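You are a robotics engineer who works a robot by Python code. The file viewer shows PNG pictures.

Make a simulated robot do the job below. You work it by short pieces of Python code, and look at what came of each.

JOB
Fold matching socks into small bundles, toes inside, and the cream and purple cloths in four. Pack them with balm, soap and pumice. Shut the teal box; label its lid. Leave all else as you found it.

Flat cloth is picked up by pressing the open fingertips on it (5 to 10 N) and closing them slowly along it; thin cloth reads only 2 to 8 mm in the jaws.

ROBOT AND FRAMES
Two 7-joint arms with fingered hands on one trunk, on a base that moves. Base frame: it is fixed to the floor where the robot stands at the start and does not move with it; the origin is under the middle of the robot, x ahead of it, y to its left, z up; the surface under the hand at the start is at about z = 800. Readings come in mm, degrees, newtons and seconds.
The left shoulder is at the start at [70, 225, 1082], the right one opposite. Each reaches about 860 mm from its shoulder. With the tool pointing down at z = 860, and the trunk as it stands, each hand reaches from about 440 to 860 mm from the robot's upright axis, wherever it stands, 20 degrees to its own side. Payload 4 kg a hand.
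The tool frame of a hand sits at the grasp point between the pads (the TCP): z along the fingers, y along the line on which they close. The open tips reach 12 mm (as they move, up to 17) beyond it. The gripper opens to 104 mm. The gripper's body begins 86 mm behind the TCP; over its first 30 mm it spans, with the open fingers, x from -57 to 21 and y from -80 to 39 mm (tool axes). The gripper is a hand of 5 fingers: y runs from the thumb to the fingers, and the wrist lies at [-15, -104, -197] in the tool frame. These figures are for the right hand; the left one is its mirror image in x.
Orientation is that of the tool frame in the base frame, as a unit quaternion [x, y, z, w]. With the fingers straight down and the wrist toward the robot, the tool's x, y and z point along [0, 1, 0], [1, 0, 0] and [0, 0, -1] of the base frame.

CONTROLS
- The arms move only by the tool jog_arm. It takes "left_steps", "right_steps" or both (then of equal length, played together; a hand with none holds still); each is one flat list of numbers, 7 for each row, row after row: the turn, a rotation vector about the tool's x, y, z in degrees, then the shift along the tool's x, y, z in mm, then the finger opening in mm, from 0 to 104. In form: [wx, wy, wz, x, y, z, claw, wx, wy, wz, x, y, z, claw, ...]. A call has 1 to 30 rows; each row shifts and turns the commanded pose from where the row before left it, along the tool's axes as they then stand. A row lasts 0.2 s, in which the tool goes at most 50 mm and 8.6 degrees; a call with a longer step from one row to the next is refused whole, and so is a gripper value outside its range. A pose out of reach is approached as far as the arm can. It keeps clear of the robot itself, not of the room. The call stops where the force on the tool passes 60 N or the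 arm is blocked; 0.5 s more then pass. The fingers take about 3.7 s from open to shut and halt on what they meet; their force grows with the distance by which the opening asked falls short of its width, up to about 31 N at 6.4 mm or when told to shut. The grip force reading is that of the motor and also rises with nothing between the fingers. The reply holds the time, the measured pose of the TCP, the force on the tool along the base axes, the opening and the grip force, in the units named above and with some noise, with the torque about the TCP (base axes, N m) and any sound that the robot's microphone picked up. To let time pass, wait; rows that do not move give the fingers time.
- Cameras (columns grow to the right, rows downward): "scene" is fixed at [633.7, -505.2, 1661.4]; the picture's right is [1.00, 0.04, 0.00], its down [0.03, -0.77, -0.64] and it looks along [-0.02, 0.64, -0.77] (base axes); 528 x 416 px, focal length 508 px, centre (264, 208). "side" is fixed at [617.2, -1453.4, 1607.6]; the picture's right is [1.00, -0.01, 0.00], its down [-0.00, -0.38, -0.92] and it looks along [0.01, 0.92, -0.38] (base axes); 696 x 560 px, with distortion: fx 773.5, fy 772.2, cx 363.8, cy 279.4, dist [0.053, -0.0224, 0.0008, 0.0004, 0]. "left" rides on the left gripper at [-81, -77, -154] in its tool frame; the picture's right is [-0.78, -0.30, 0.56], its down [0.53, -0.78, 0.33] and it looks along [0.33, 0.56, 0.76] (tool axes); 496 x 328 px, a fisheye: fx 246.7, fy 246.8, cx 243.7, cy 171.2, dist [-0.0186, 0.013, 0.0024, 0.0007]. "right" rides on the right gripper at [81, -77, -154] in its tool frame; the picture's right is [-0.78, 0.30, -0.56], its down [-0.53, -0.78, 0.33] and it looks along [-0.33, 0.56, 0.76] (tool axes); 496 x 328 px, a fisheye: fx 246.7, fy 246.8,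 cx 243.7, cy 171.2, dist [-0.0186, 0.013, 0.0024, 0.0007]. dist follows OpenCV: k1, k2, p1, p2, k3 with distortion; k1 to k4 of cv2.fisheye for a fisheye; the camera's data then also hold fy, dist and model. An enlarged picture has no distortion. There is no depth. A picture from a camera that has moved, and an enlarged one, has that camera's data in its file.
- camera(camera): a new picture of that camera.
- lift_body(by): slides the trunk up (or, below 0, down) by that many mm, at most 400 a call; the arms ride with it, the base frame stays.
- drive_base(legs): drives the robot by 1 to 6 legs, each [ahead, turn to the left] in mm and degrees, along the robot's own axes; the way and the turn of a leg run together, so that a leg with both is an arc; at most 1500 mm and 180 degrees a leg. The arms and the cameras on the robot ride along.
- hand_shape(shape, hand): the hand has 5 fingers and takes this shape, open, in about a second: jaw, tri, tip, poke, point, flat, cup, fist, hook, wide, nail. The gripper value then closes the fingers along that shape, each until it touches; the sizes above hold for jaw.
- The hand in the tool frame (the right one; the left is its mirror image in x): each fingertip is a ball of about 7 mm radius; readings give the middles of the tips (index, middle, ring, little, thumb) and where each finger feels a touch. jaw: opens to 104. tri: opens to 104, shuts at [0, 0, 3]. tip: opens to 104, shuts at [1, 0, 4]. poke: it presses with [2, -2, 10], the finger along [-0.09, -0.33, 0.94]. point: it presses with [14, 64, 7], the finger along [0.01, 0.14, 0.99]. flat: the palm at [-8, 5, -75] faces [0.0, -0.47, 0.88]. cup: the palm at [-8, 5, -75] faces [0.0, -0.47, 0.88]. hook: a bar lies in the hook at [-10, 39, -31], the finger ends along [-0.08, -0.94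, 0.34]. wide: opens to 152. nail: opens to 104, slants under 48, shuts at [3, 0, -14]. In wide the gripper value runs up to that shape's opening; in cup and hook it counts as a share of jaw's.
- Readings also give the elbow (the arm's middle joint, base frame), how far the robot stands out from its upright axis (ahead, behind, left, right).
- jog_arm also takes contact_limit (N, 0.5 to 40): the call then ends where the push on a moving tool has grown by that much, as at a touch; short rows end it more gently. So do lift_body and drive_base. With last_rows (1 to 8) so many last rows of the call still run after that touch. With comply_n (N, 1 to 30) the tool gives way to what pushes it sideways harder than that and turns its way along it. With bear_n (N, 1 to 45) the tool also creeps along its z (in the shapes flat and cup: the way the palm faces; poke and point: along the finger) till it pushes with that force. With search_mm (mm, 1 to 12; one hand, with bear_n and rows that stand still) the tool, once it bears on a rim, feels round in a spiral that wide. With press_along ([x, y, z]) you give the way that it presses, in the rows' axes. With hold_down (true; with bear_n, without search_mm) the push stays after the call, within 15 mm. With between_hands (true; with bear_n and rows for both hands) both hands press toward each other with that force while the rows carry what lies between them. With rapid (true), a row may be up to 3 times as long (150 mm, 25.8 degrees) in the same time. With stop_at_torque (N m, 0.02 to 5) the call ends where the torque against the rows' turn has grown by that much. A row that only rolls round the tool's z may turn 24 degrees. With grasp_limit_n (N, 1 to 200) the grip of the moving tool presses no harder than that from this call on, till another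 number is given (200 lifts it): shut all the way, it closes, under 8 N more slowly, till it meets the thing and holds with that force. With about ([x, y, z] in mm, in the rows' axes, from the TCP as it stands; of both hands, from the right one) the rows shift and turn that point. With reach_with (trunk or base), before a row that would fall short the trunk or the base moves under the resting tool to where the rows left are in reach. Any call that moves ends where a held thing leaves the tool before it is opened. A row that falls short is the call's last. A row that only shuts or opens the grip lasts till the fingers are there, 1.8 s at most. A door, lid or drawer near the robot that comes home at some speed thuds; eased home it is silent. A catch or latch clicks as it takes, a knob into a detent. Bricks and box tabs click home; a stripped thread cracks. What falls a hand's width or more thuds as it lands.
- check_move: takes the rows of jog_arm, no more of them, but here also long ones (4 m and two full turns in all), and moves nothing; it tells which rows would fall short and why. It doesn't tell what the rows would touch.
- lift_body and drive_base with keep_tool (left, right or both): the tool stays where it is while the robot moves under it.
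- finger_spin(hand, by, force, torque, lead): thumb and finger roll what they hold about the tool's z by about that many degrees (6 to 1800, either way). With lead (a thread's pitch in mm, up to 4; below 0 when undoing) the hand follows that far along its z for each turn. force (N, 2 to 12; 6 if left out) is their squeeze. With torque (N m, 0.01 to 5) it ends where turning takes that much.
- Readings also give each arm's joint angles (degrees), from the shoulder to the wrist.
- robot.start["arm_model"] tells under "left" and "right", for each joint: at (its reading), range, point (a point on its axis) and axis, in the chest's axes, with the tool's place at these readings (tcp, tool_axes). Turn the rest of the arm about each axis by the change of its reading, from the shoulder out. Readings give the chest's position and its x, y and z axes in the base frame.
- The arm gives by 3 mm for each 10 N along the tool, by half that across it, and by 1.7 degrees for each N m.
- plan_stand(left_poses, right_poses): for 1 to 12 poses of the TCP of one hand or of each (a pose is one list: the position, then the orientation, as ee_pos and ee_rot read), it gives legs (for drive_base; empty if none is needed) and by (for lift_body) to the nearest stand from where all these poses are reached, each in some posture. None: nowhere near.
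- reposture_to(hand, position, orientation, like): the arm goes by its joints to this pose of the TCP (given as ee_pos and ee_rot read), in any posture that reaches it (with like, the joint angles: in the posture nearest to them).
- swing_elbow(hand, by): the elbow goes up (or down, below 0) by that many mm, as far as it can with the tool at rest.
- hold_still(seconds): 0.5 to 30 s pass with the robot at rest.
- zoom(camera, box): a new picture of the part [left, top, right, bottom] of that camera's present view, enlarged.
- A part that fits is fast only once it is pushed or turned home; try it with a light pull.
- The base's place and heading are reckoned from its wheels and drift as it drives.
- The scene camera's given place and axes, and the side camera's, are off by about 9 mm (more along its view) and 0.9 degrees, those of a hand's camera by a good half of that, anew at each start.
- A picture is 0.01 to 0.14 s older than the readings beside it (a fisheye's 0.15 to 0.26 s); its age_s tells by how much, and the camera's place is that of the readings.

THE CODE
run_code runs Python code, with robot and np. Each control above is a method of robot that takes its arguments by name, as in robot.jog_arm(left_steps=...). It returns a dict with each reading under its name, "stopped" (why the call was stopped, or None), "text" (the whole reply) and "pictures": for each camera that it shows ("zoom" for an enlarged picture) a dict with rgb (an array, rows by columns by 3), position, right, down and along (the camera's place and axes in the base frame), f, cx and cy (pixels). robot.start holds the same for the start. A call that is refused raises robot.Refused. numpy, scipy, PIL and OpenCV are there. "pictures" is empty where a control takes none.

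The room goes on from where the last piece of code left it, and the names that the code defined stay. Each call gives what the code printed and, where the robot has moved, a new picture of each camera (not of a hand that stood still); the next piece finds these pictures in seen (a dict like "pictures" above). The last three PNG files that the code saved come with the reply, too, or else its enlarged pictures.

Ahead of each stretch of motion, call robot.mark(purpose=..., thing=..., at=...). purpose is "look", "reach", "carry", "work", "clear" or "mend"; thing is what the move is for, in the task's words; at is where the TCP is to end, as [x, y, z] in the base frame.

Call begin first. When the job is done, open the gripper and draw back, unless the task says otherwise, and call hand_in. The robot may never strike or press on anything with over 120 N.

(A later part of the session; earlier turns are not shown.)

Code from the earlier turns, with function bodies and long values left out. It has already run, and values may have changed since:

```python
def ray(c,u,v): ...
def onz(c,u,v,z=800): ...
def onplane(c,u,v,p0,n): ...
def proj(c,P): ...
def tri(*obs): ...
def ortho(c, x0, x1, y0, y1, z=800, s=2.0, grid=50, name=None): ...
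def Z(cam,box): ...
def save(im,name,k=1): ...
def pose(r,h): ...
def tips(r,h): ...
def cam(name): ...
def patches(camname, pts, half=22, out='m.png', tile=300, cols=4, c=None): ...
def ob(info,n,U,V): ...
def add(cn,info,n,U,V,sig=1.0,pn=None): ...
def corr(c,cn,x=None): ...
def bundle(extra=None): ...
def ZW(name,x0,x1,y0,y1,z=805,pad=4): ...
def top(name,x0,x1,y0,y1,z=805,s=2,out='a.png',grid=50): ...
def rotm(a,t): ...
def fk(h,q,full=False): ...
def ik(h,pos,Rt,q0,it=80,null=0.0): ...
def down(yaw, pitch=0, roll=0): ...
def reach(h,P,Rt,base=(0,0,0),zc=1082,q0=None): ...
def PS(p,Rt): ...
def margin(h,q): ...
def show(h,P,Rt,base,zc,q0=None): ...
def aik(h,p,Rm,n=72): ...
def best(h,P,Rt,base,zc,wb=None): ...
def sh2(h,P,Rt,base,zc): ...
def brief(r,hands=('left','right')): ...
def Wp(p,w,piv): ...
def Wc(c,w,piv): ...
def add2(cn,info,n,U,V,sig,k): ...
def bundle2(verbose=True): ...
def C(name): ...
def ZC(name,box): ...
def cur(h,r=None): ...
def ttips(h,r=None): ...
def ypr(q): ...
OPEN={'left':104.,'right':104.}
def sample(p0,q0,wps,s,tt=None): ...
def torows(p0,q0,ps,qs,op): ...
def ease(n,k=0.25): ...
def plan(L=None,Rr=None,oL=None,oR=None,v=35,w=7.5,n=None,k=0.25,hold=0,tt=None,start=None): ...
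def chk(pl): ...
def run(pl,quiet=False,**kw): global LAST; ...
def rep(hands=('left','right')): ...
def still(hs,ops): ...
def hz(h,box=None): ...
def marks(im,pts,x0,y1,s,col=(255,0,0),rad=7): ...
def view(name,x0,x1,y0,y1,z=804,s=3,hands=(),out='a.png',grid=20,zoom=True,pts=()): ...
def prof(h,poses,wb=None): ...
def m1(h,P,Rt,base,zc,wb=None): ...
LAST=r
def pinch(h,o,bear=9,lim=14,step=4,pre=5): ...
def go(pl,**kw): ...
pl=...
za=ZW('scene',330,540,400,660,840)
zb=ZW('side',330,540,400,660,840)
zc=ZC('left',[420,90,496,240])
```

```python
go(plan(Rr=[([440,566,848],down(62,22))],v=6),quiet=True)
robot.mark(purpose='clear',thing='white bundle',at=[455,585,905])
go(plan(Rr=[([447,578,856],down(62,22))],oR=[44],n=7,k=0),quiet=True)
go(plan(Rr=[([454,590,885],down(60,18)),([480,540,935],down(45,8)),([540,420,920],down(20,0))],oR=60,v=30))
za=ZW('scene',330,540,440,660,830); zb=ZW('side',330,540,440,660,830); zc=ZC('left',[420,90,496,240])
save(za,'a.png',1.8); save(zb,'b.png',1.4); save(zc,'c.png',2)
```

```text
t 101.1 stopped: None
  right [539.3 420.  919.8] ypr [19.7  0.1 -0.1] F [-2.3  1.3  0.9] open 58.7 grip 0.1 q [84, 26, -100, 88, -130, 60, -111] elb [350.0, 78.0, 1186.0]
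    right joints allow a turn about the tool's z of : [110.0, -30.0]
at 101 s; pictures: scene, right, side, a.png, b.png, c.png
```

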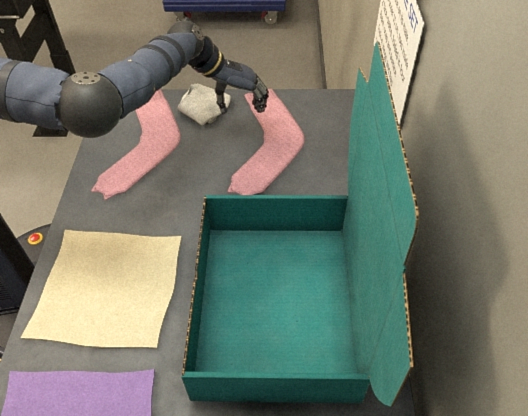

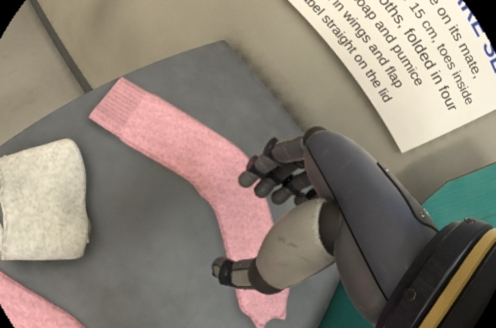

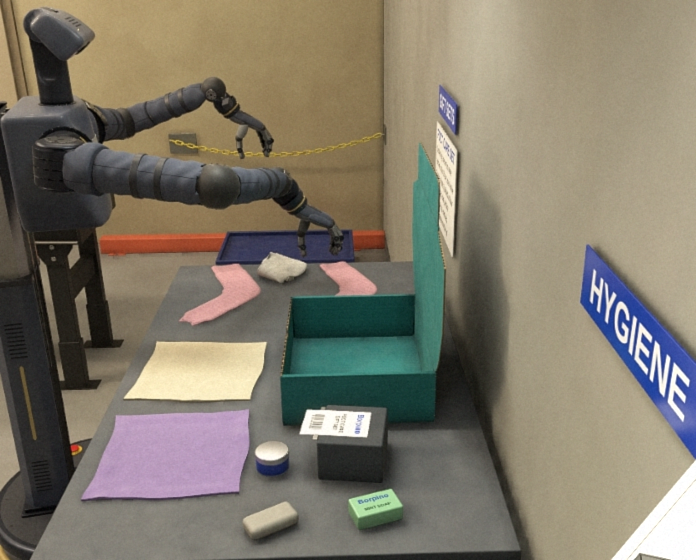

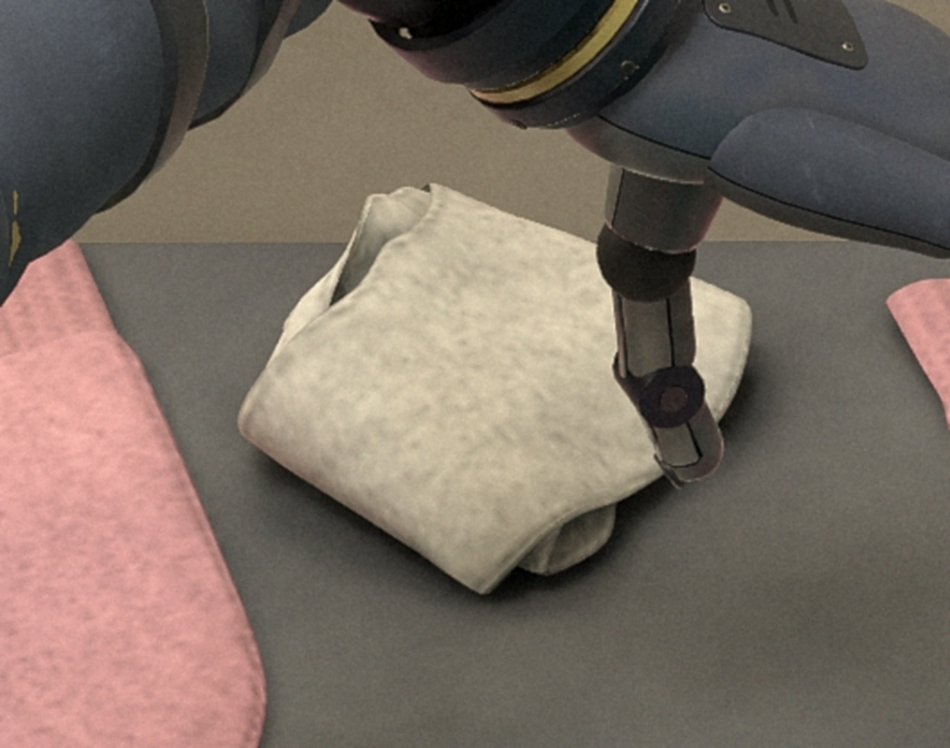

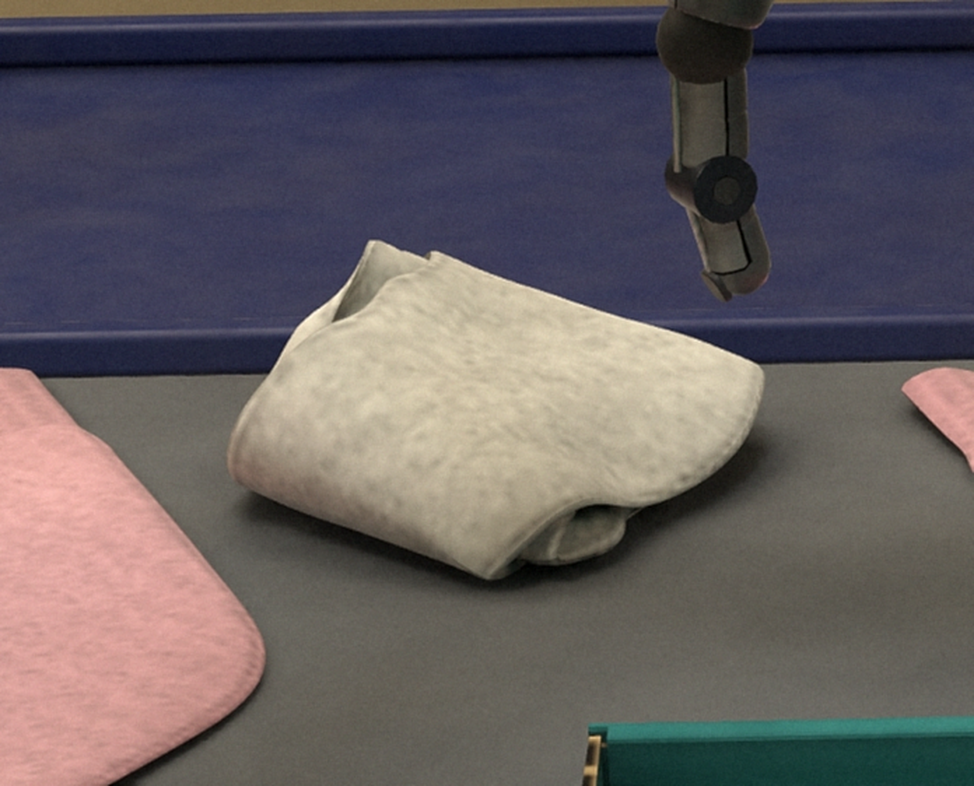

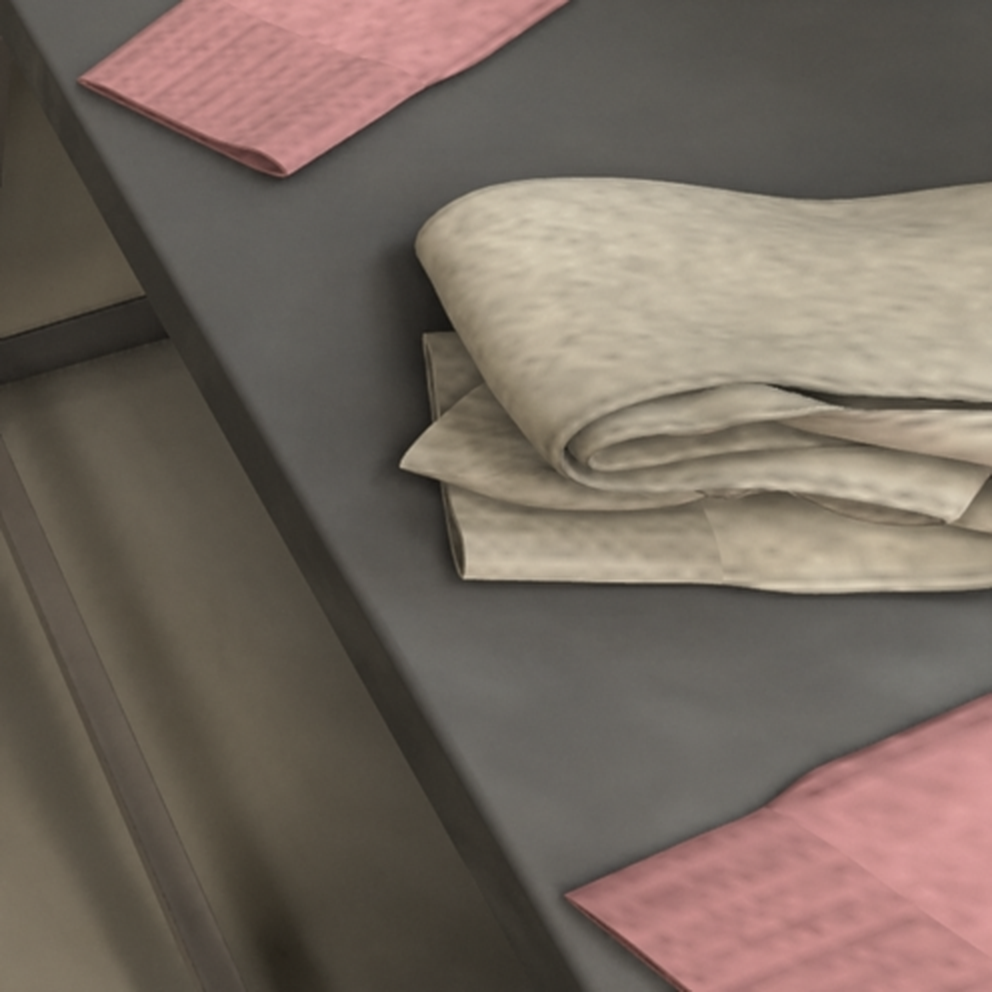

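```python
def longchk(h,wps,full=False):
    p0,q0=cur(h); rows=torows(p0,q0,np.array([w[0] for w in wps],float),[w[1] for w in wps],[OPEN[h]]*len(wps))
    t=robot.check_move(**{h+'_steps':rows})['text']; print(h,t if full else t.split(h+' fingertips')[0])
seqR=[([585,320,813],down(-10)),([585,320,950],down(-10)),([330,315,940],down(-10)),([275,315,818],down(-10)),([260,290,870],down(20)),([232,272,813],down(52,-3)),([300,400,920],down(80,8)),([282,535,840],down(100,15)),([300,470,900],down(90,0)),([312,410,815],down(85,-6)),([295,490,895],down(95,10)),([275,565,850],down(103,20))]
longchk('right',seqR)
prof('right',seqR,1); print(); prof('right',seqR,0)
seqL=[([600,570,900],down(15)),([600,570,813],down(15)),([600,570,950],down(15)),([340,565,940],down(15)),([290,565,818],down(15))]
longchk('left',seqL); prof('left',seqL)
prof('left',[([232,272,813],down(-125,3)),([282,535,840],down(-75,-15)),([312,410,815],down(-95,6)),([275,565,850],down(-75,-20))])
```

```text
right right hand would fall short: row 5, 6, 7, 12 (row 5: joint 4, 5 at its end (1 is at the shoulder); short by 7.0 mm and 3.0 degrees; another posture of the arm reaches the last pose; with reach_with the robot looks for a place from which the rows are in reach)

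[585 320 813] [-10.   0.   0.] ([81, 24, -114, 75, -134, 58, -82], 'm', 30)
[585 320 950] [-10.   0.   0.] ([94, 30, -109, 86, -124, 69, -90], 'm', 38)
[330 315 940] [-10.   0.   0.] ([119, 15, -137, 135, -123, 73, -32], 'm', 9)
[275 315 818] [-10.   0.   0.] ([82, 19, -131, 130, -147, 95, -31], 'm', 14)
[260 290 870] [20.  0.  0.] ([101, 24, -147, 145, -163, 78, -44], 'm', -1)
[232 272 813] [52. -3.  0.] ([-30, 0, -1, 139, -156, 77, 142], 'm', 5)
[300 400 920] [80.  8. -0.] ([105, 29, -125, 122, -112, 34, -144], 'm', 22)
[282 535 840] [100.  15.  -0.] ([32, -5, -50, 91, -146, 95, 152], 'm', 18)
[300 470 900] [90.  0.  0.] ([101, 20, -125, 113, -113, 22, -151], 'm', 21)
[312 410 815] [85. -6.  0.] ([9, 15, -28, 112, -135, 76, 143], 'm', 29)
[295 490 895] [95. 10.  0.] ([32, 2, -45, 105, -139, 99, 158], 'm', 14)
[275 565 850] [103.  20.   0.] ([42, -8, -61, 83, -139, 93, 158], 'm', 14)

[585 320 813] [-10.   0.   0.] ([71, 27, -98, 75, 38, -64, 90], 'm', 49)
[585 320 950] [-10.   0.   0.] ([90, 31, -103, 86, 53, -72, 88], 'm', 43)
[330 315 940] [-10.   0.   0.] ([119, 15, -137, 135, 57, -73, 148], 'm', 9)
[275 315 818] [-10.   0.   0.] ([82, 19, -131, 130, 33, -95, 149], 'm', 14)
[260 290 870] [20.  0.  0.] ([101, 24, -147, 145, 17, -78, 136], 'm', -1)
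[232 272 813] [52. -3.  0.] ([-30, 0, -1, 139, 24, -77, -38], 'm', 5)
[300 400 920] [80.  8. -0.] ([105, 29, -125, 122, 68, -34, 36], 'm', 22)
[282 535 840] [100.  15.  -0.] ([64, 7, -88, 91, 65, -67, -4], 'm', 30)
[300 470 900] [90.  0.  0.] ([89, 26, -112, 113, 68, -34, 19], 'm', 31)
[312 410 815] [85. -6.  0.] ([71, 39, -109, 112, 51, -26, 17], 'm', 32)
[295 490 895] [95. 10.  0.] ([87, 17, -107, 105, 78, -47, 9], 'm', 39)
[275 565 850] [103.  20.   0.] ([67, -1, -90, 83, 69, -71, -6], 'm', 22)
left every row is in reach

[600 570 900] [15.  0.  0.] ([77, 14, -88, 58, 49, -58, 58], 'm', 37)
[600 570 813] [15.  0.  0.] ([69, 9, -89, 46, 44, -49, 57], 'm', 32)
[600 570 950] [15.  0.  0.] ([81, 15, -88, 61, 52, -63, 57], 'm', 38)
[340 565 940] [15.  0.  0.] ([49, 40, -62, 128, 28, -97, 71], 'm', 16)
[290 565 818] [15.  0.  0.] ([-1, 18, -29, 125, -6, -85, 36], 'm', 19)
[232 272 813] [-125.    3.    0.] ([57, 3, -90, 89, 85, -67, -57], 'm', 26)
[282 535 840] [-75. -15.   0.] ([10, 30, -19, 108, 78, -78, -60], 'm', 36)
[312 410 815] [-95.   6.   0.] ([64, 24, -92, 96, 85, -55, -41], 'm', 47)
[275 565 850] [-75. -20.   0.] ([9, 38, -19, 106, 91, -73, -66], 'm', 38)
at 101 s; pictures: scene, side
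```

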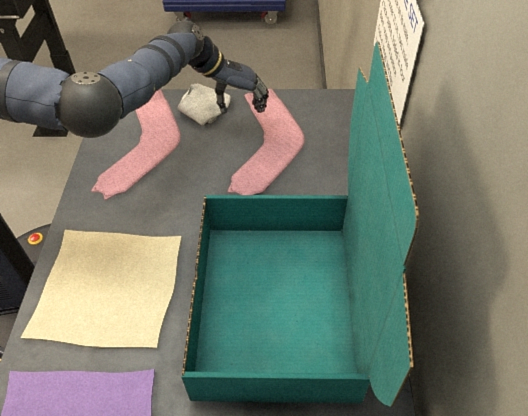

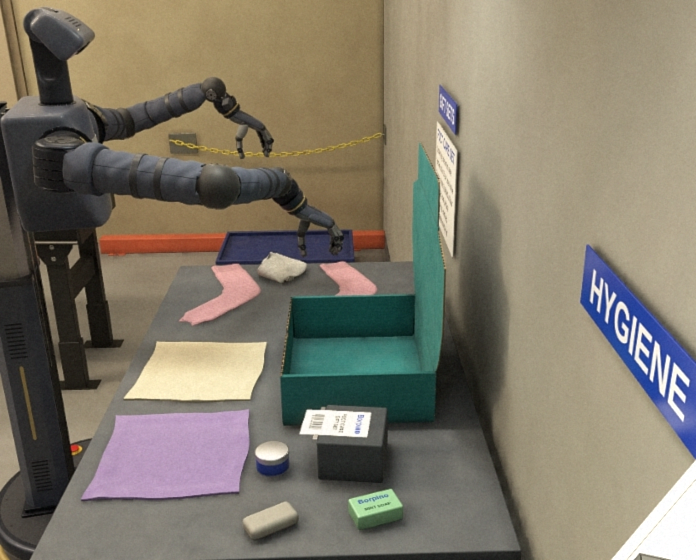

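```python
robot.mark(purpose='reach',thing='far pink sock',at=[590,573,815])
pl=plan(L=[([520,720,980],down(14)),([585,590,890],down(10,-1.2)),([590,573,835],down(10,-1.2))],Rr=[([560,350,895],down(0)),([575,318,860],down(-12,-1.2)),([575,316,835],down(-12,-1.2))],oL=42,oR=42,v=40,tt=[.5,.85,1])
go(pl)
a=view('left',500,700,480,660,z=804,zoom=False,hands=['left'],out=None); b=view('right',480,680,220,400,z=804,zoom=False,hands=['right'],out=None); save(np.hstack([a,b]),'a.png')
```

```text
t 104.9 stopped: None
  left [590.  572.5 834.8] ypr [10.2 -1.2 -0.3] F [-0.4  0.4  2. ] open 42.1 grip 0.0 q [54, 10, -53, 57, 22, -60, 39] elb [192.0, 672.0, 1037.0]
  right [575.2 315.9 834.4] ypr [-11.8  -1.    0.2] F [0.1 0.1 2.2] open 42.1 grip 0.1 q [75, 29, -102, 81, -141, 68, -85] elb [337.0, 57.0, 1141.0]
    left joints allow a turn about the tool's z of : [60.0, -50.0]
    right joints allow a turn about the tool's z of : [80.0, -50.0]
at 105 s; pictures: scene, right, left, side, a.png
```

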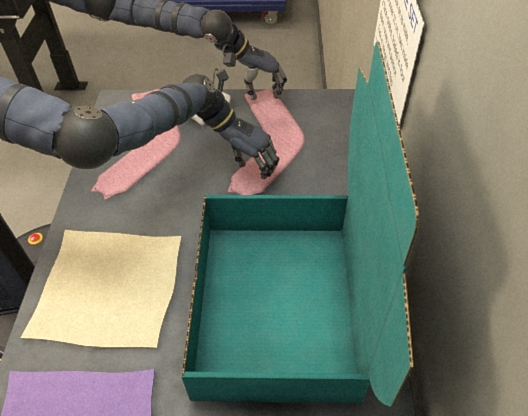

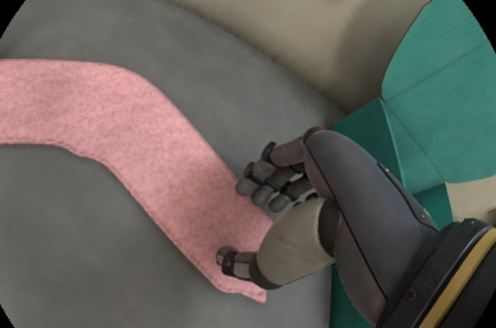

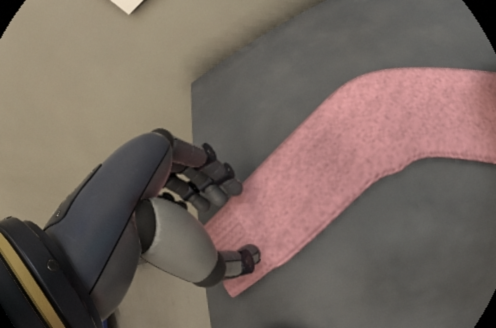

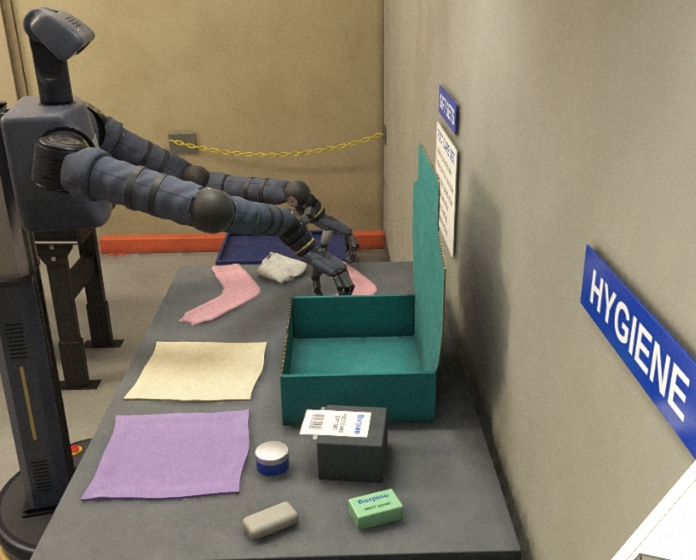

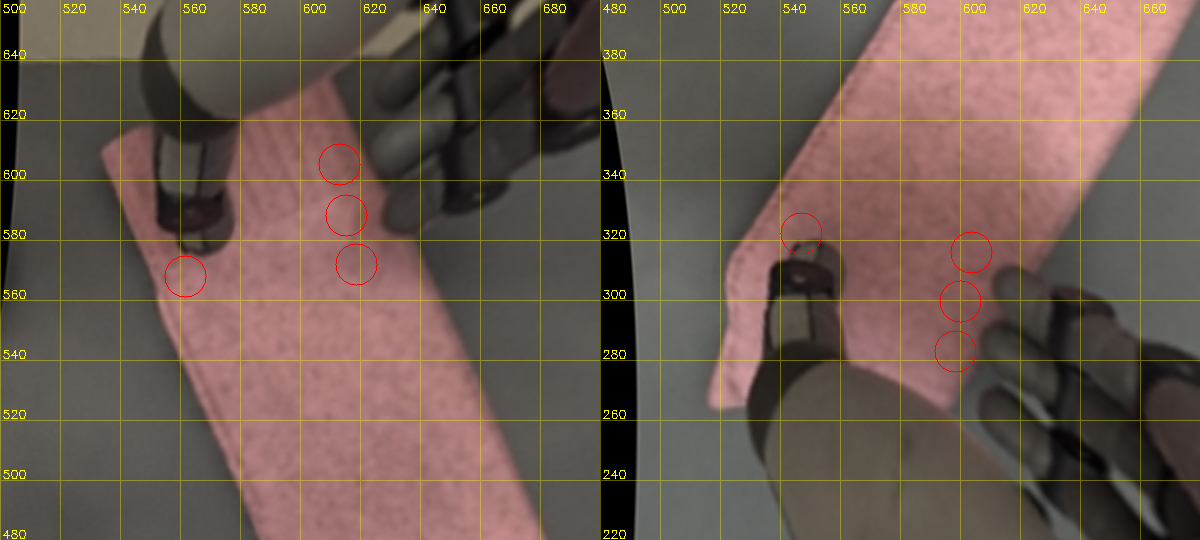

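```python
go(plan(L=[([592,572,813.5],down(10,-1.0))],Rr=[([574,318,813.5],down(-12,-1.0))],v=10),quiet=True)
pinch(['left','right'],42)
print(LAST['left_fingertips'],LAST['right_fingertips'])
save(np.hstack([hz('left')['rgb'],hz('right')['rgb']]),'a.png',1.3)
```

```text
t 110.5 stopped: None
  left [592.4 571.5 811.3] ypr [ 9.6 -1.4  0.1] F [-0.1  1.5 10. ] open 12.2 grip 14.0 q [53, 8, -54, 51, 22, -55, 38] elb [193.0, 660.0, 1033.0]
  right [574.8 318.2 812.4] ypr [-11.8  -1.7  -0.1] F [0.7 0.6 9.1] open 11.2 grip 14.3 q [73, 27, -103, 78, -144, 66, -84] elb [336.0, 67.0, 1128.0]
    left_mean force : [0.59, 0.67, 7.73]
    right_mean force : [0.12, 0.36, 7.98]
    left joints allow a turn about the tool's z of : [50.0, -50.0]
    right joints allow a turn about the tool's z of : [70.0, -50.0]
[[-5.6, 10.7, 3.5], [11.0, 13.5, 2.5], [27.4, 8.9, 0.5], [41.1, 11.7, -11.7], [-1.0, -5.2, 1.0]] [[4.8, 10.9, 3.6], [-11.0, 10.8, 2.0], [-27.4, 9.2, 1.1], [-43.3, 11.4, -11.9], [0.8, -4.0, -0.1]]
at 111 s; pictures: scene, right, left, side, a.png
```

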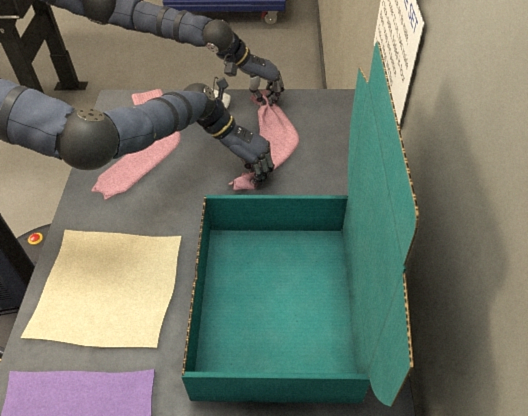

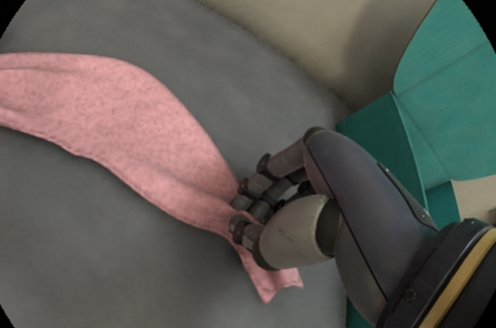

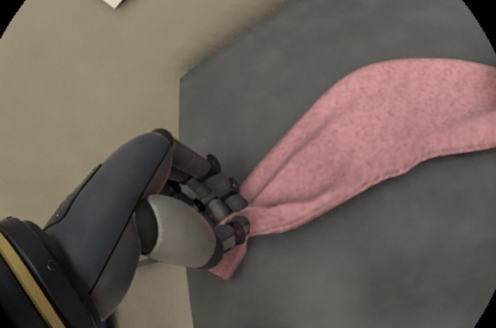

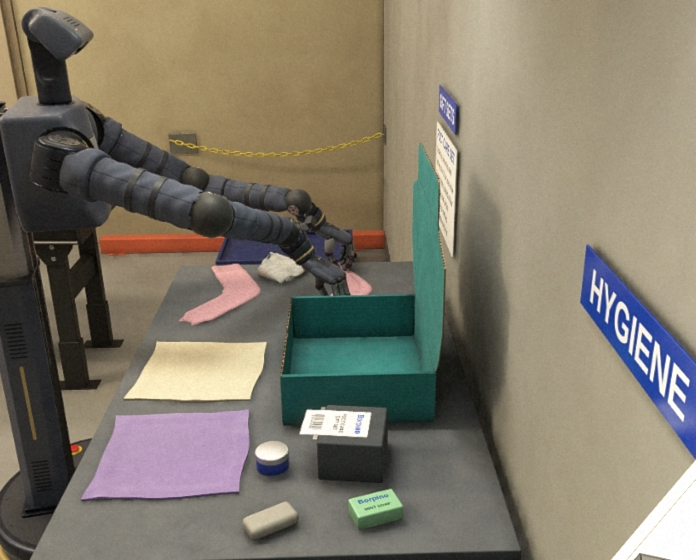

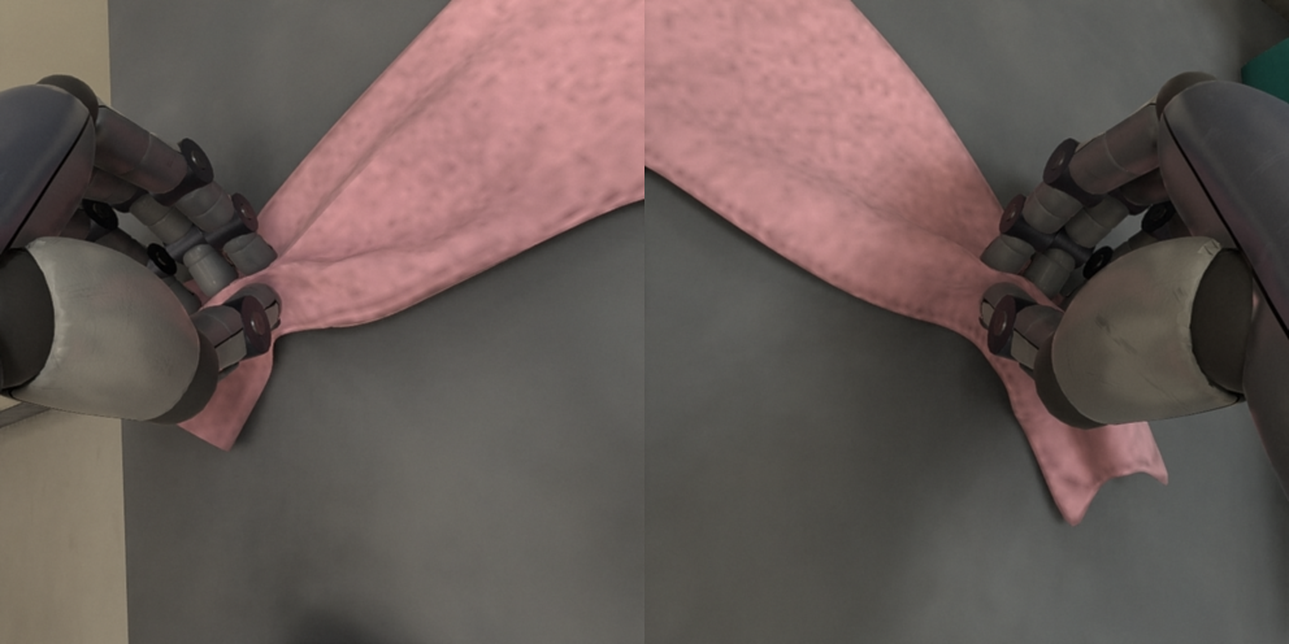

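```python
def pressed(*hs,k=0.55):
    return {h:(cur(h)[0]-np.array([0,0,k*max(0,LAST[h+'_contact_force'][2])]),cur(h)[1]) for h in hs}
robot.mark(purpose='carry',thing='pink sock onto its mate',at=[284,567,819])
pl=plan(L=[([588,572,880],down(10)),([520,570,950],down(10)),([400,568,950],down(10)),([342,567,905],down(10)),([335,567,872],down(10))],
        Rr=[([570,318,880],down(-12)),([505,316,945],down(-12)),([400,314,940],down(-12)),([358,315,898],down(-12)),([350,315,868],down(-12))],v=26,tt=[.16,.40,.68,.9,1],start=pressed('left','right'))
go(pl)
za=ZW('scene',200,450,220,660,830); zb=ZW('side',200,450,220,660,830); save(za,'a.png',1.8); save(zb,'b.png',1.4)
```

```text
t 115.6 stopped: None
  left [334.9 566.5 871.8] ypr [10.2  0.4  0.4] F [-0.1  0.4  1.1] open 7.9 grip 13.9 q [30, 36, -53, 124, 16, -89, 58] elb [41.0, 788.0, 989.0]
  right [350.4 315.3 869.2] ypr [-12.3   0.7  -0.2] F [ 0.4 -1.   0.4] open 6.5 grip 14.2 q [75, 34, -106, 126, -146, 98, -57] elb [328.0, 28.0, 1140.0]
    left joints allow a turn about the tool's z of : [240.0, -30.0]
    right joints allow a turn about the tool's z of : [270.0, -90.0]
at 116 s; pictures: scene, right, left, side, a.png, b.png
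```

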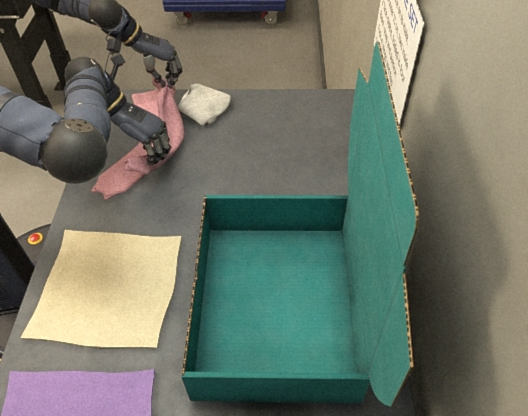

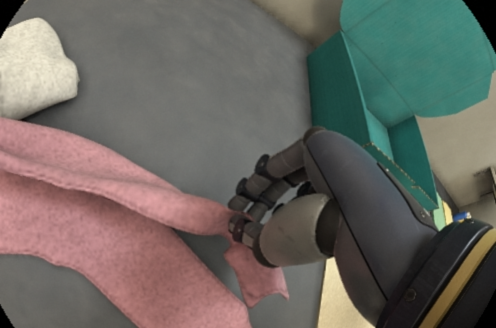

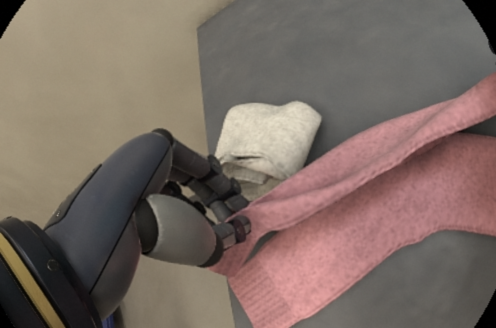

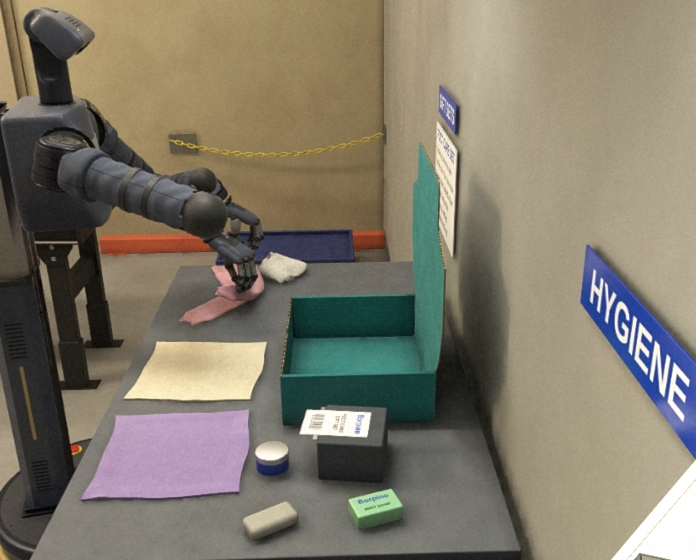

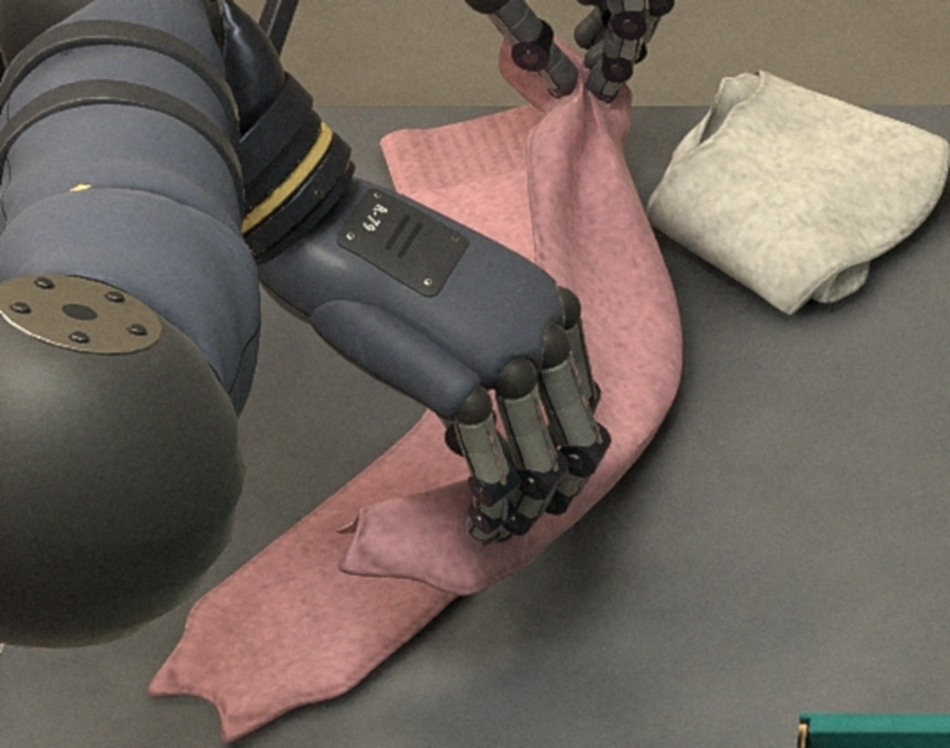

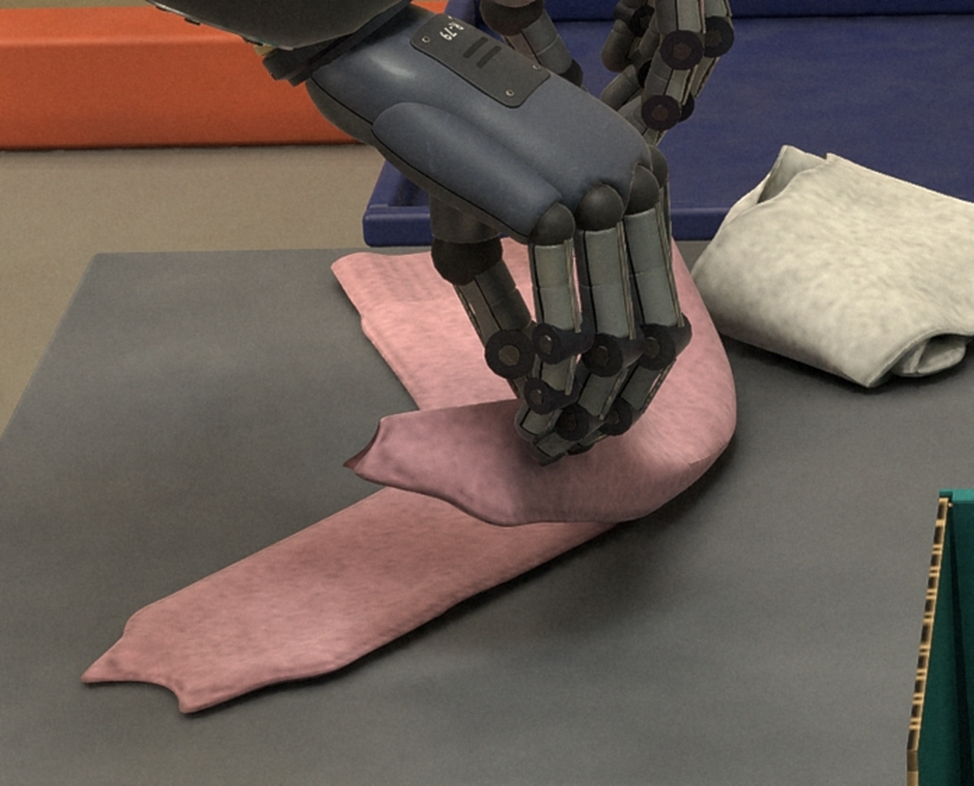

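```python
go(plan(L=[([324,567,850],down(10)),([300,567,818],down(10,-1))],Rr=[([322,314,852],down(-12)),([283,312,818],down(-12,-1))],v=12),quiet=True)
robot.mark(purpose='clear',thing='pink sock',at=[284,567,880])
go(plan(L=[([284,565,816],down(10,-1))],Rr=[([267,315,816],down(-12,-1))],oL=[46],oR=[46],n=8,k=0),quiet=True)
go(plan(L=[([286,565,860],down(5)),([300,560,900],down(-10))],Rr=[([272,312,860],down(-12)),([330,220,915],down(0))],v=25))
view('left',160,400,380,660,z=806,zoom=False,out='a.png'); view('right',160,400,200,480,z=806,zoom=False,out='b.png')
view('scene',160,420,200,660,z=806,out='c.png',s=2);
```

```text
right hand would fall short: row 9 (row 9: joint 4 at its end (1 is at the shoulder); short by 12.0 mm and 1.0 degrees; the last pose is in reach with the trunk moved by 50.0 mm; with reach_with the robot looks for a place from which the rows are in reach)
left 
Traceback (most recent call last):
  File "code51", line 5, in <module>
    go(plan(L=[([286,565,860],down(5)),([300,560,900],down(-10))],Rr=[([272,312,860],down(-12)),([330,220,915],down(0))],v=25))
    ~~^^^^^^^^^^^^^^^^^^^^^^^^^^^^^^^^^^^^^^^^^^^^^^^^^^^^^^^^^^^^^^^^^^^^^^^^^^^^^^^^^^^^^^^^^^^^^^^^^^^^^^^^^^^^^^^^^^^^^^^^^
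  File "code38", line 11, in go
    print(t.split('fingertips at the last')[0]); raise Exception('not in reach')
                                                 ^^^^^^^^^^^^^^^^^^^^^^^^^^^^^^^
Exception: not in reach
at 123 s; pictures: scene, right, left, side
```

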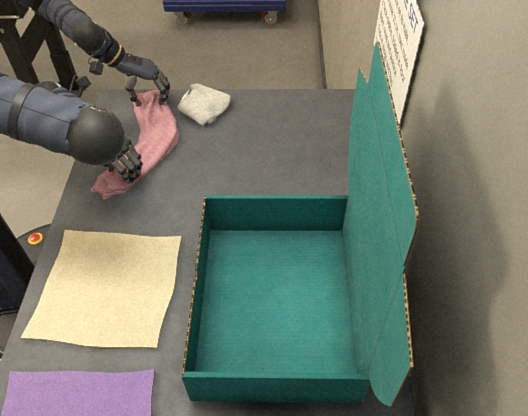

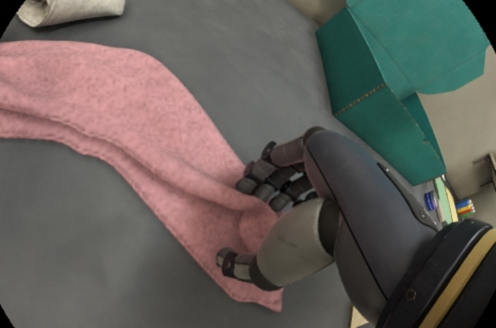

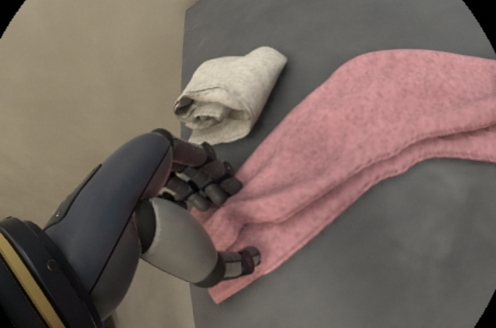

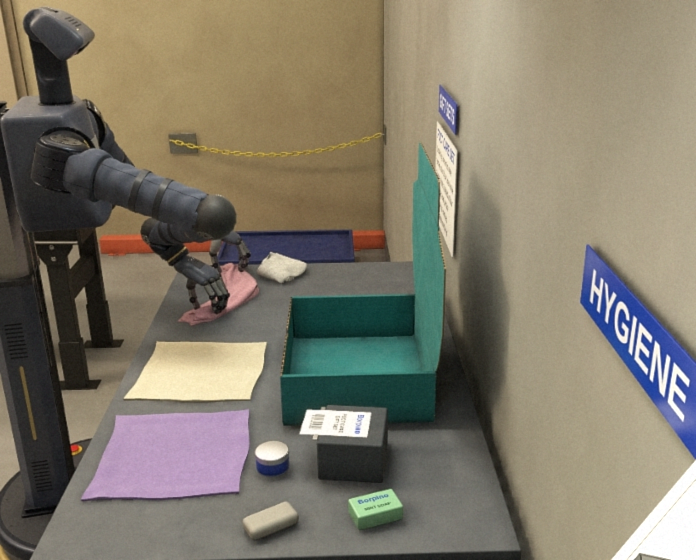

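```python
robot.mark(purpose='reach',thing='toes of the pink socks',at=[243,282,815])
pl=plan(L=[([286,563,862],down(8)),([285,480,900],down(-55)),([262,350,895],down(-105)),([243,283,855],down(-125,2))],
        Rr=[([285,312,860],down(-12)),([390,210,960],down(-5)),([460,90,985],down(0)),([470,60,985],down(0))],oL=52,v=35,tt=[.12,.48,.82,1])
go(pl)
view('left',160,360,190,400,z=806,zoom=False,hands=['left'],out='a.png',s=4)
view('scene',160,420,200,660,z=806,out='b.png',s=2); save(ZC('left',[150,20,450,328]),'c.png',2)
```

```text
t 128.7 stopped: None
  left [241.8 282.2 854. ] ypr [-125.1    2.    -0.5] F [0.  1.5 0.7] open 50.8 grip 0.0 q [53, 4, -79, 92, 82, -78, -56] elb [194.0, 634.1, 1025.0]
  right [469.3  59.2 984.7] ypr [-0.1  0.1 -0.2] F [ 0.   1.  -1.8] open 46.1 grip 0.1 q [105, 85, -113, 121, -124, 60, -121] elb [141.0, -172.0, 1225.0]
    left joints allow a turn about the tool's z of : [70.0, -130.0]
    right joints allow a turn about the tool's z of : [320.0, -30.0]
at 129 s; pictures: scene, right, left, side, a.png, b.png, c.png
```

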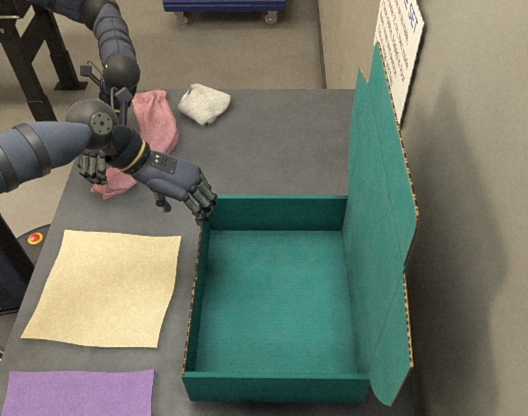

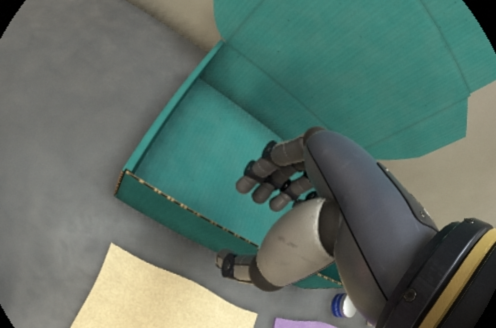

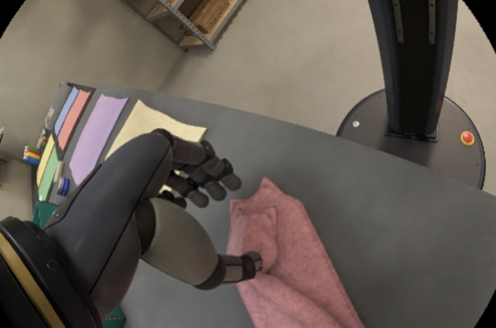

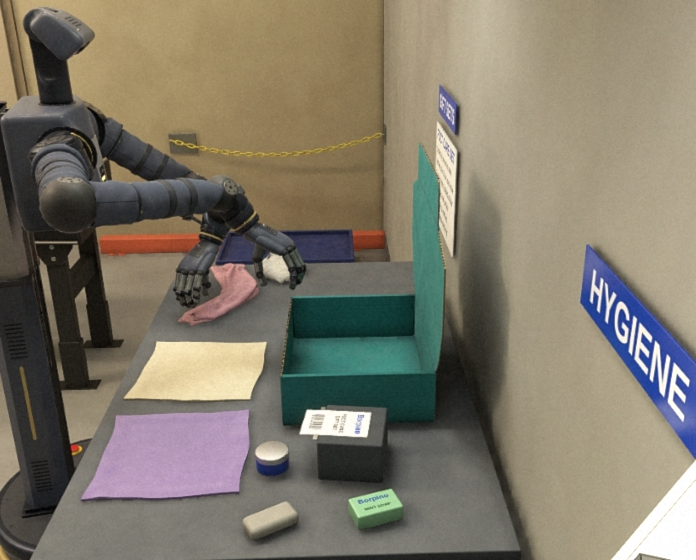

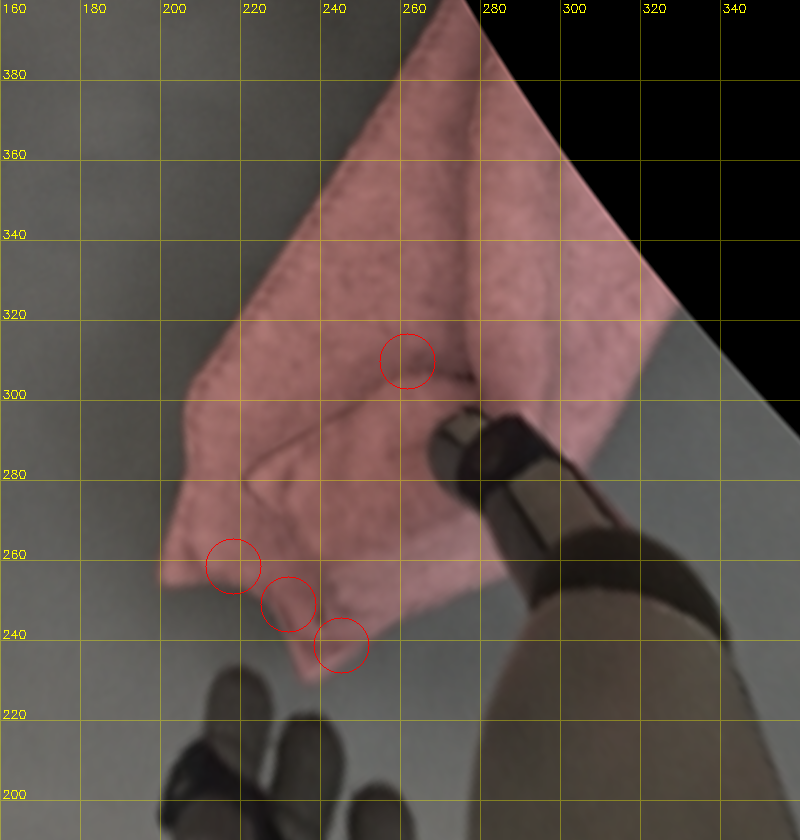

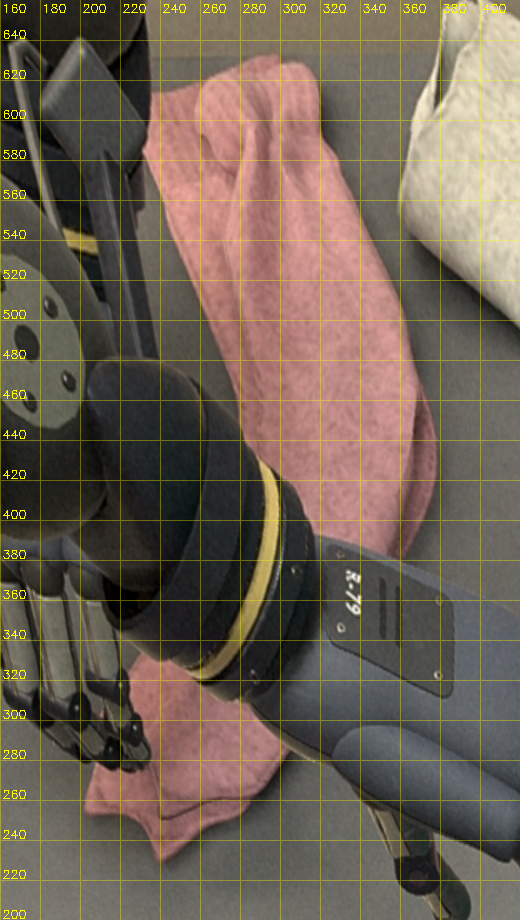

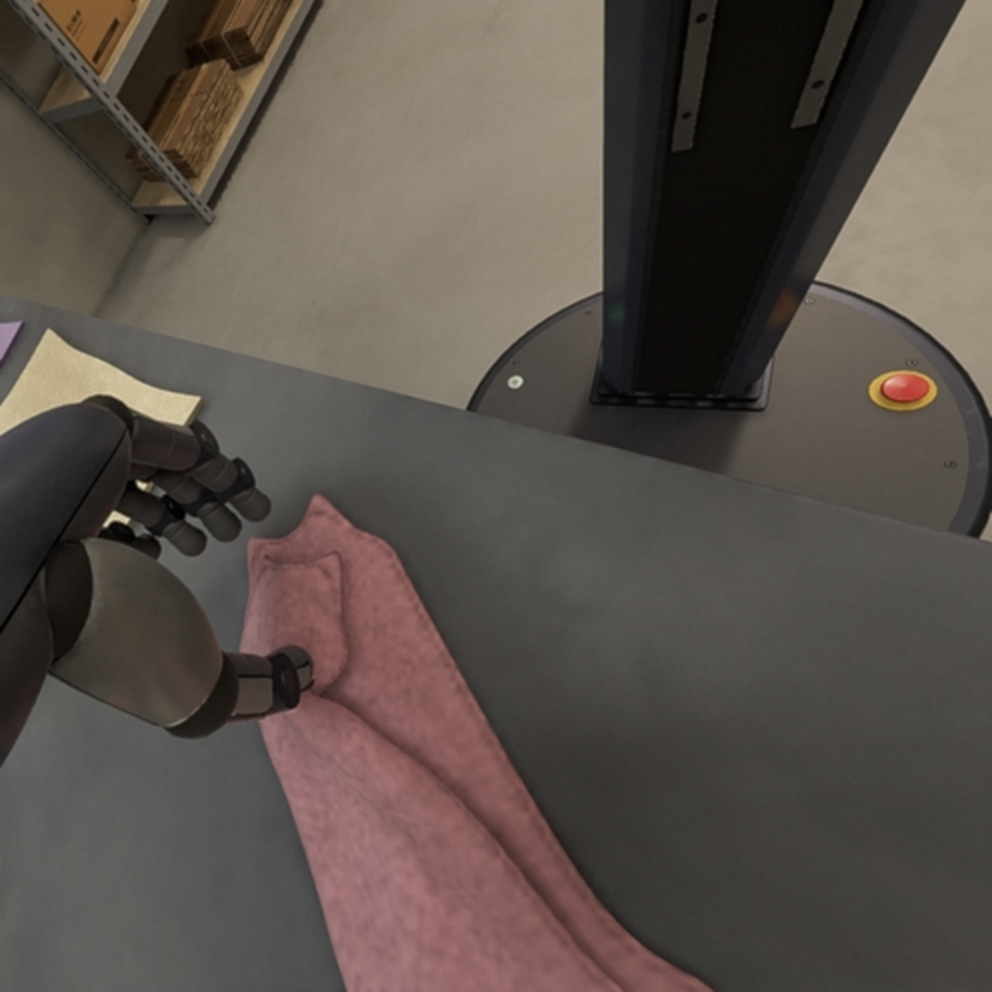

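```python
go(plan(L=[([242,267,835],down(-128,3)),([242,266,814],down(-128,3))],v=10),quiet=True)
pinch('left',52)
print(LAST['left_fingertips'])
save(ZC('left',[150,100,370,328]),'a.png',2); save(ZW('side',160,340,200,360,820),'b.png',1.3)
```

```text
t 135.7 stopped: None
  left [241.6 265.7 812.1] ypr [-128.     2.9    0.1] F [-1.1  1.6  9. ] open 11.9 grip 14.5 q [50, 0, -82, 85, 80, -76, -62] elb [188.0, 611.0, 1013.0]
    left_mean force : [-0.93, 0.97, 8.36]
    left_touch : [[-10.2, 12.2, 11.8], None, None, None, None]
    right_mean force : [0.27, 0.09, -1.71]
    left joints allow a turn about the tool's z of : [50.0, -130.0]
[[-5.9, 11.7, 3.3], [11.9, 12.2, 3.0], [28.1, 8.0, 0.6], [43.4, 10.2, -12.8], [0.4, -4.9, -0.8]]
at 136 s; pictures: scene, left, side, a.png, b.png
```

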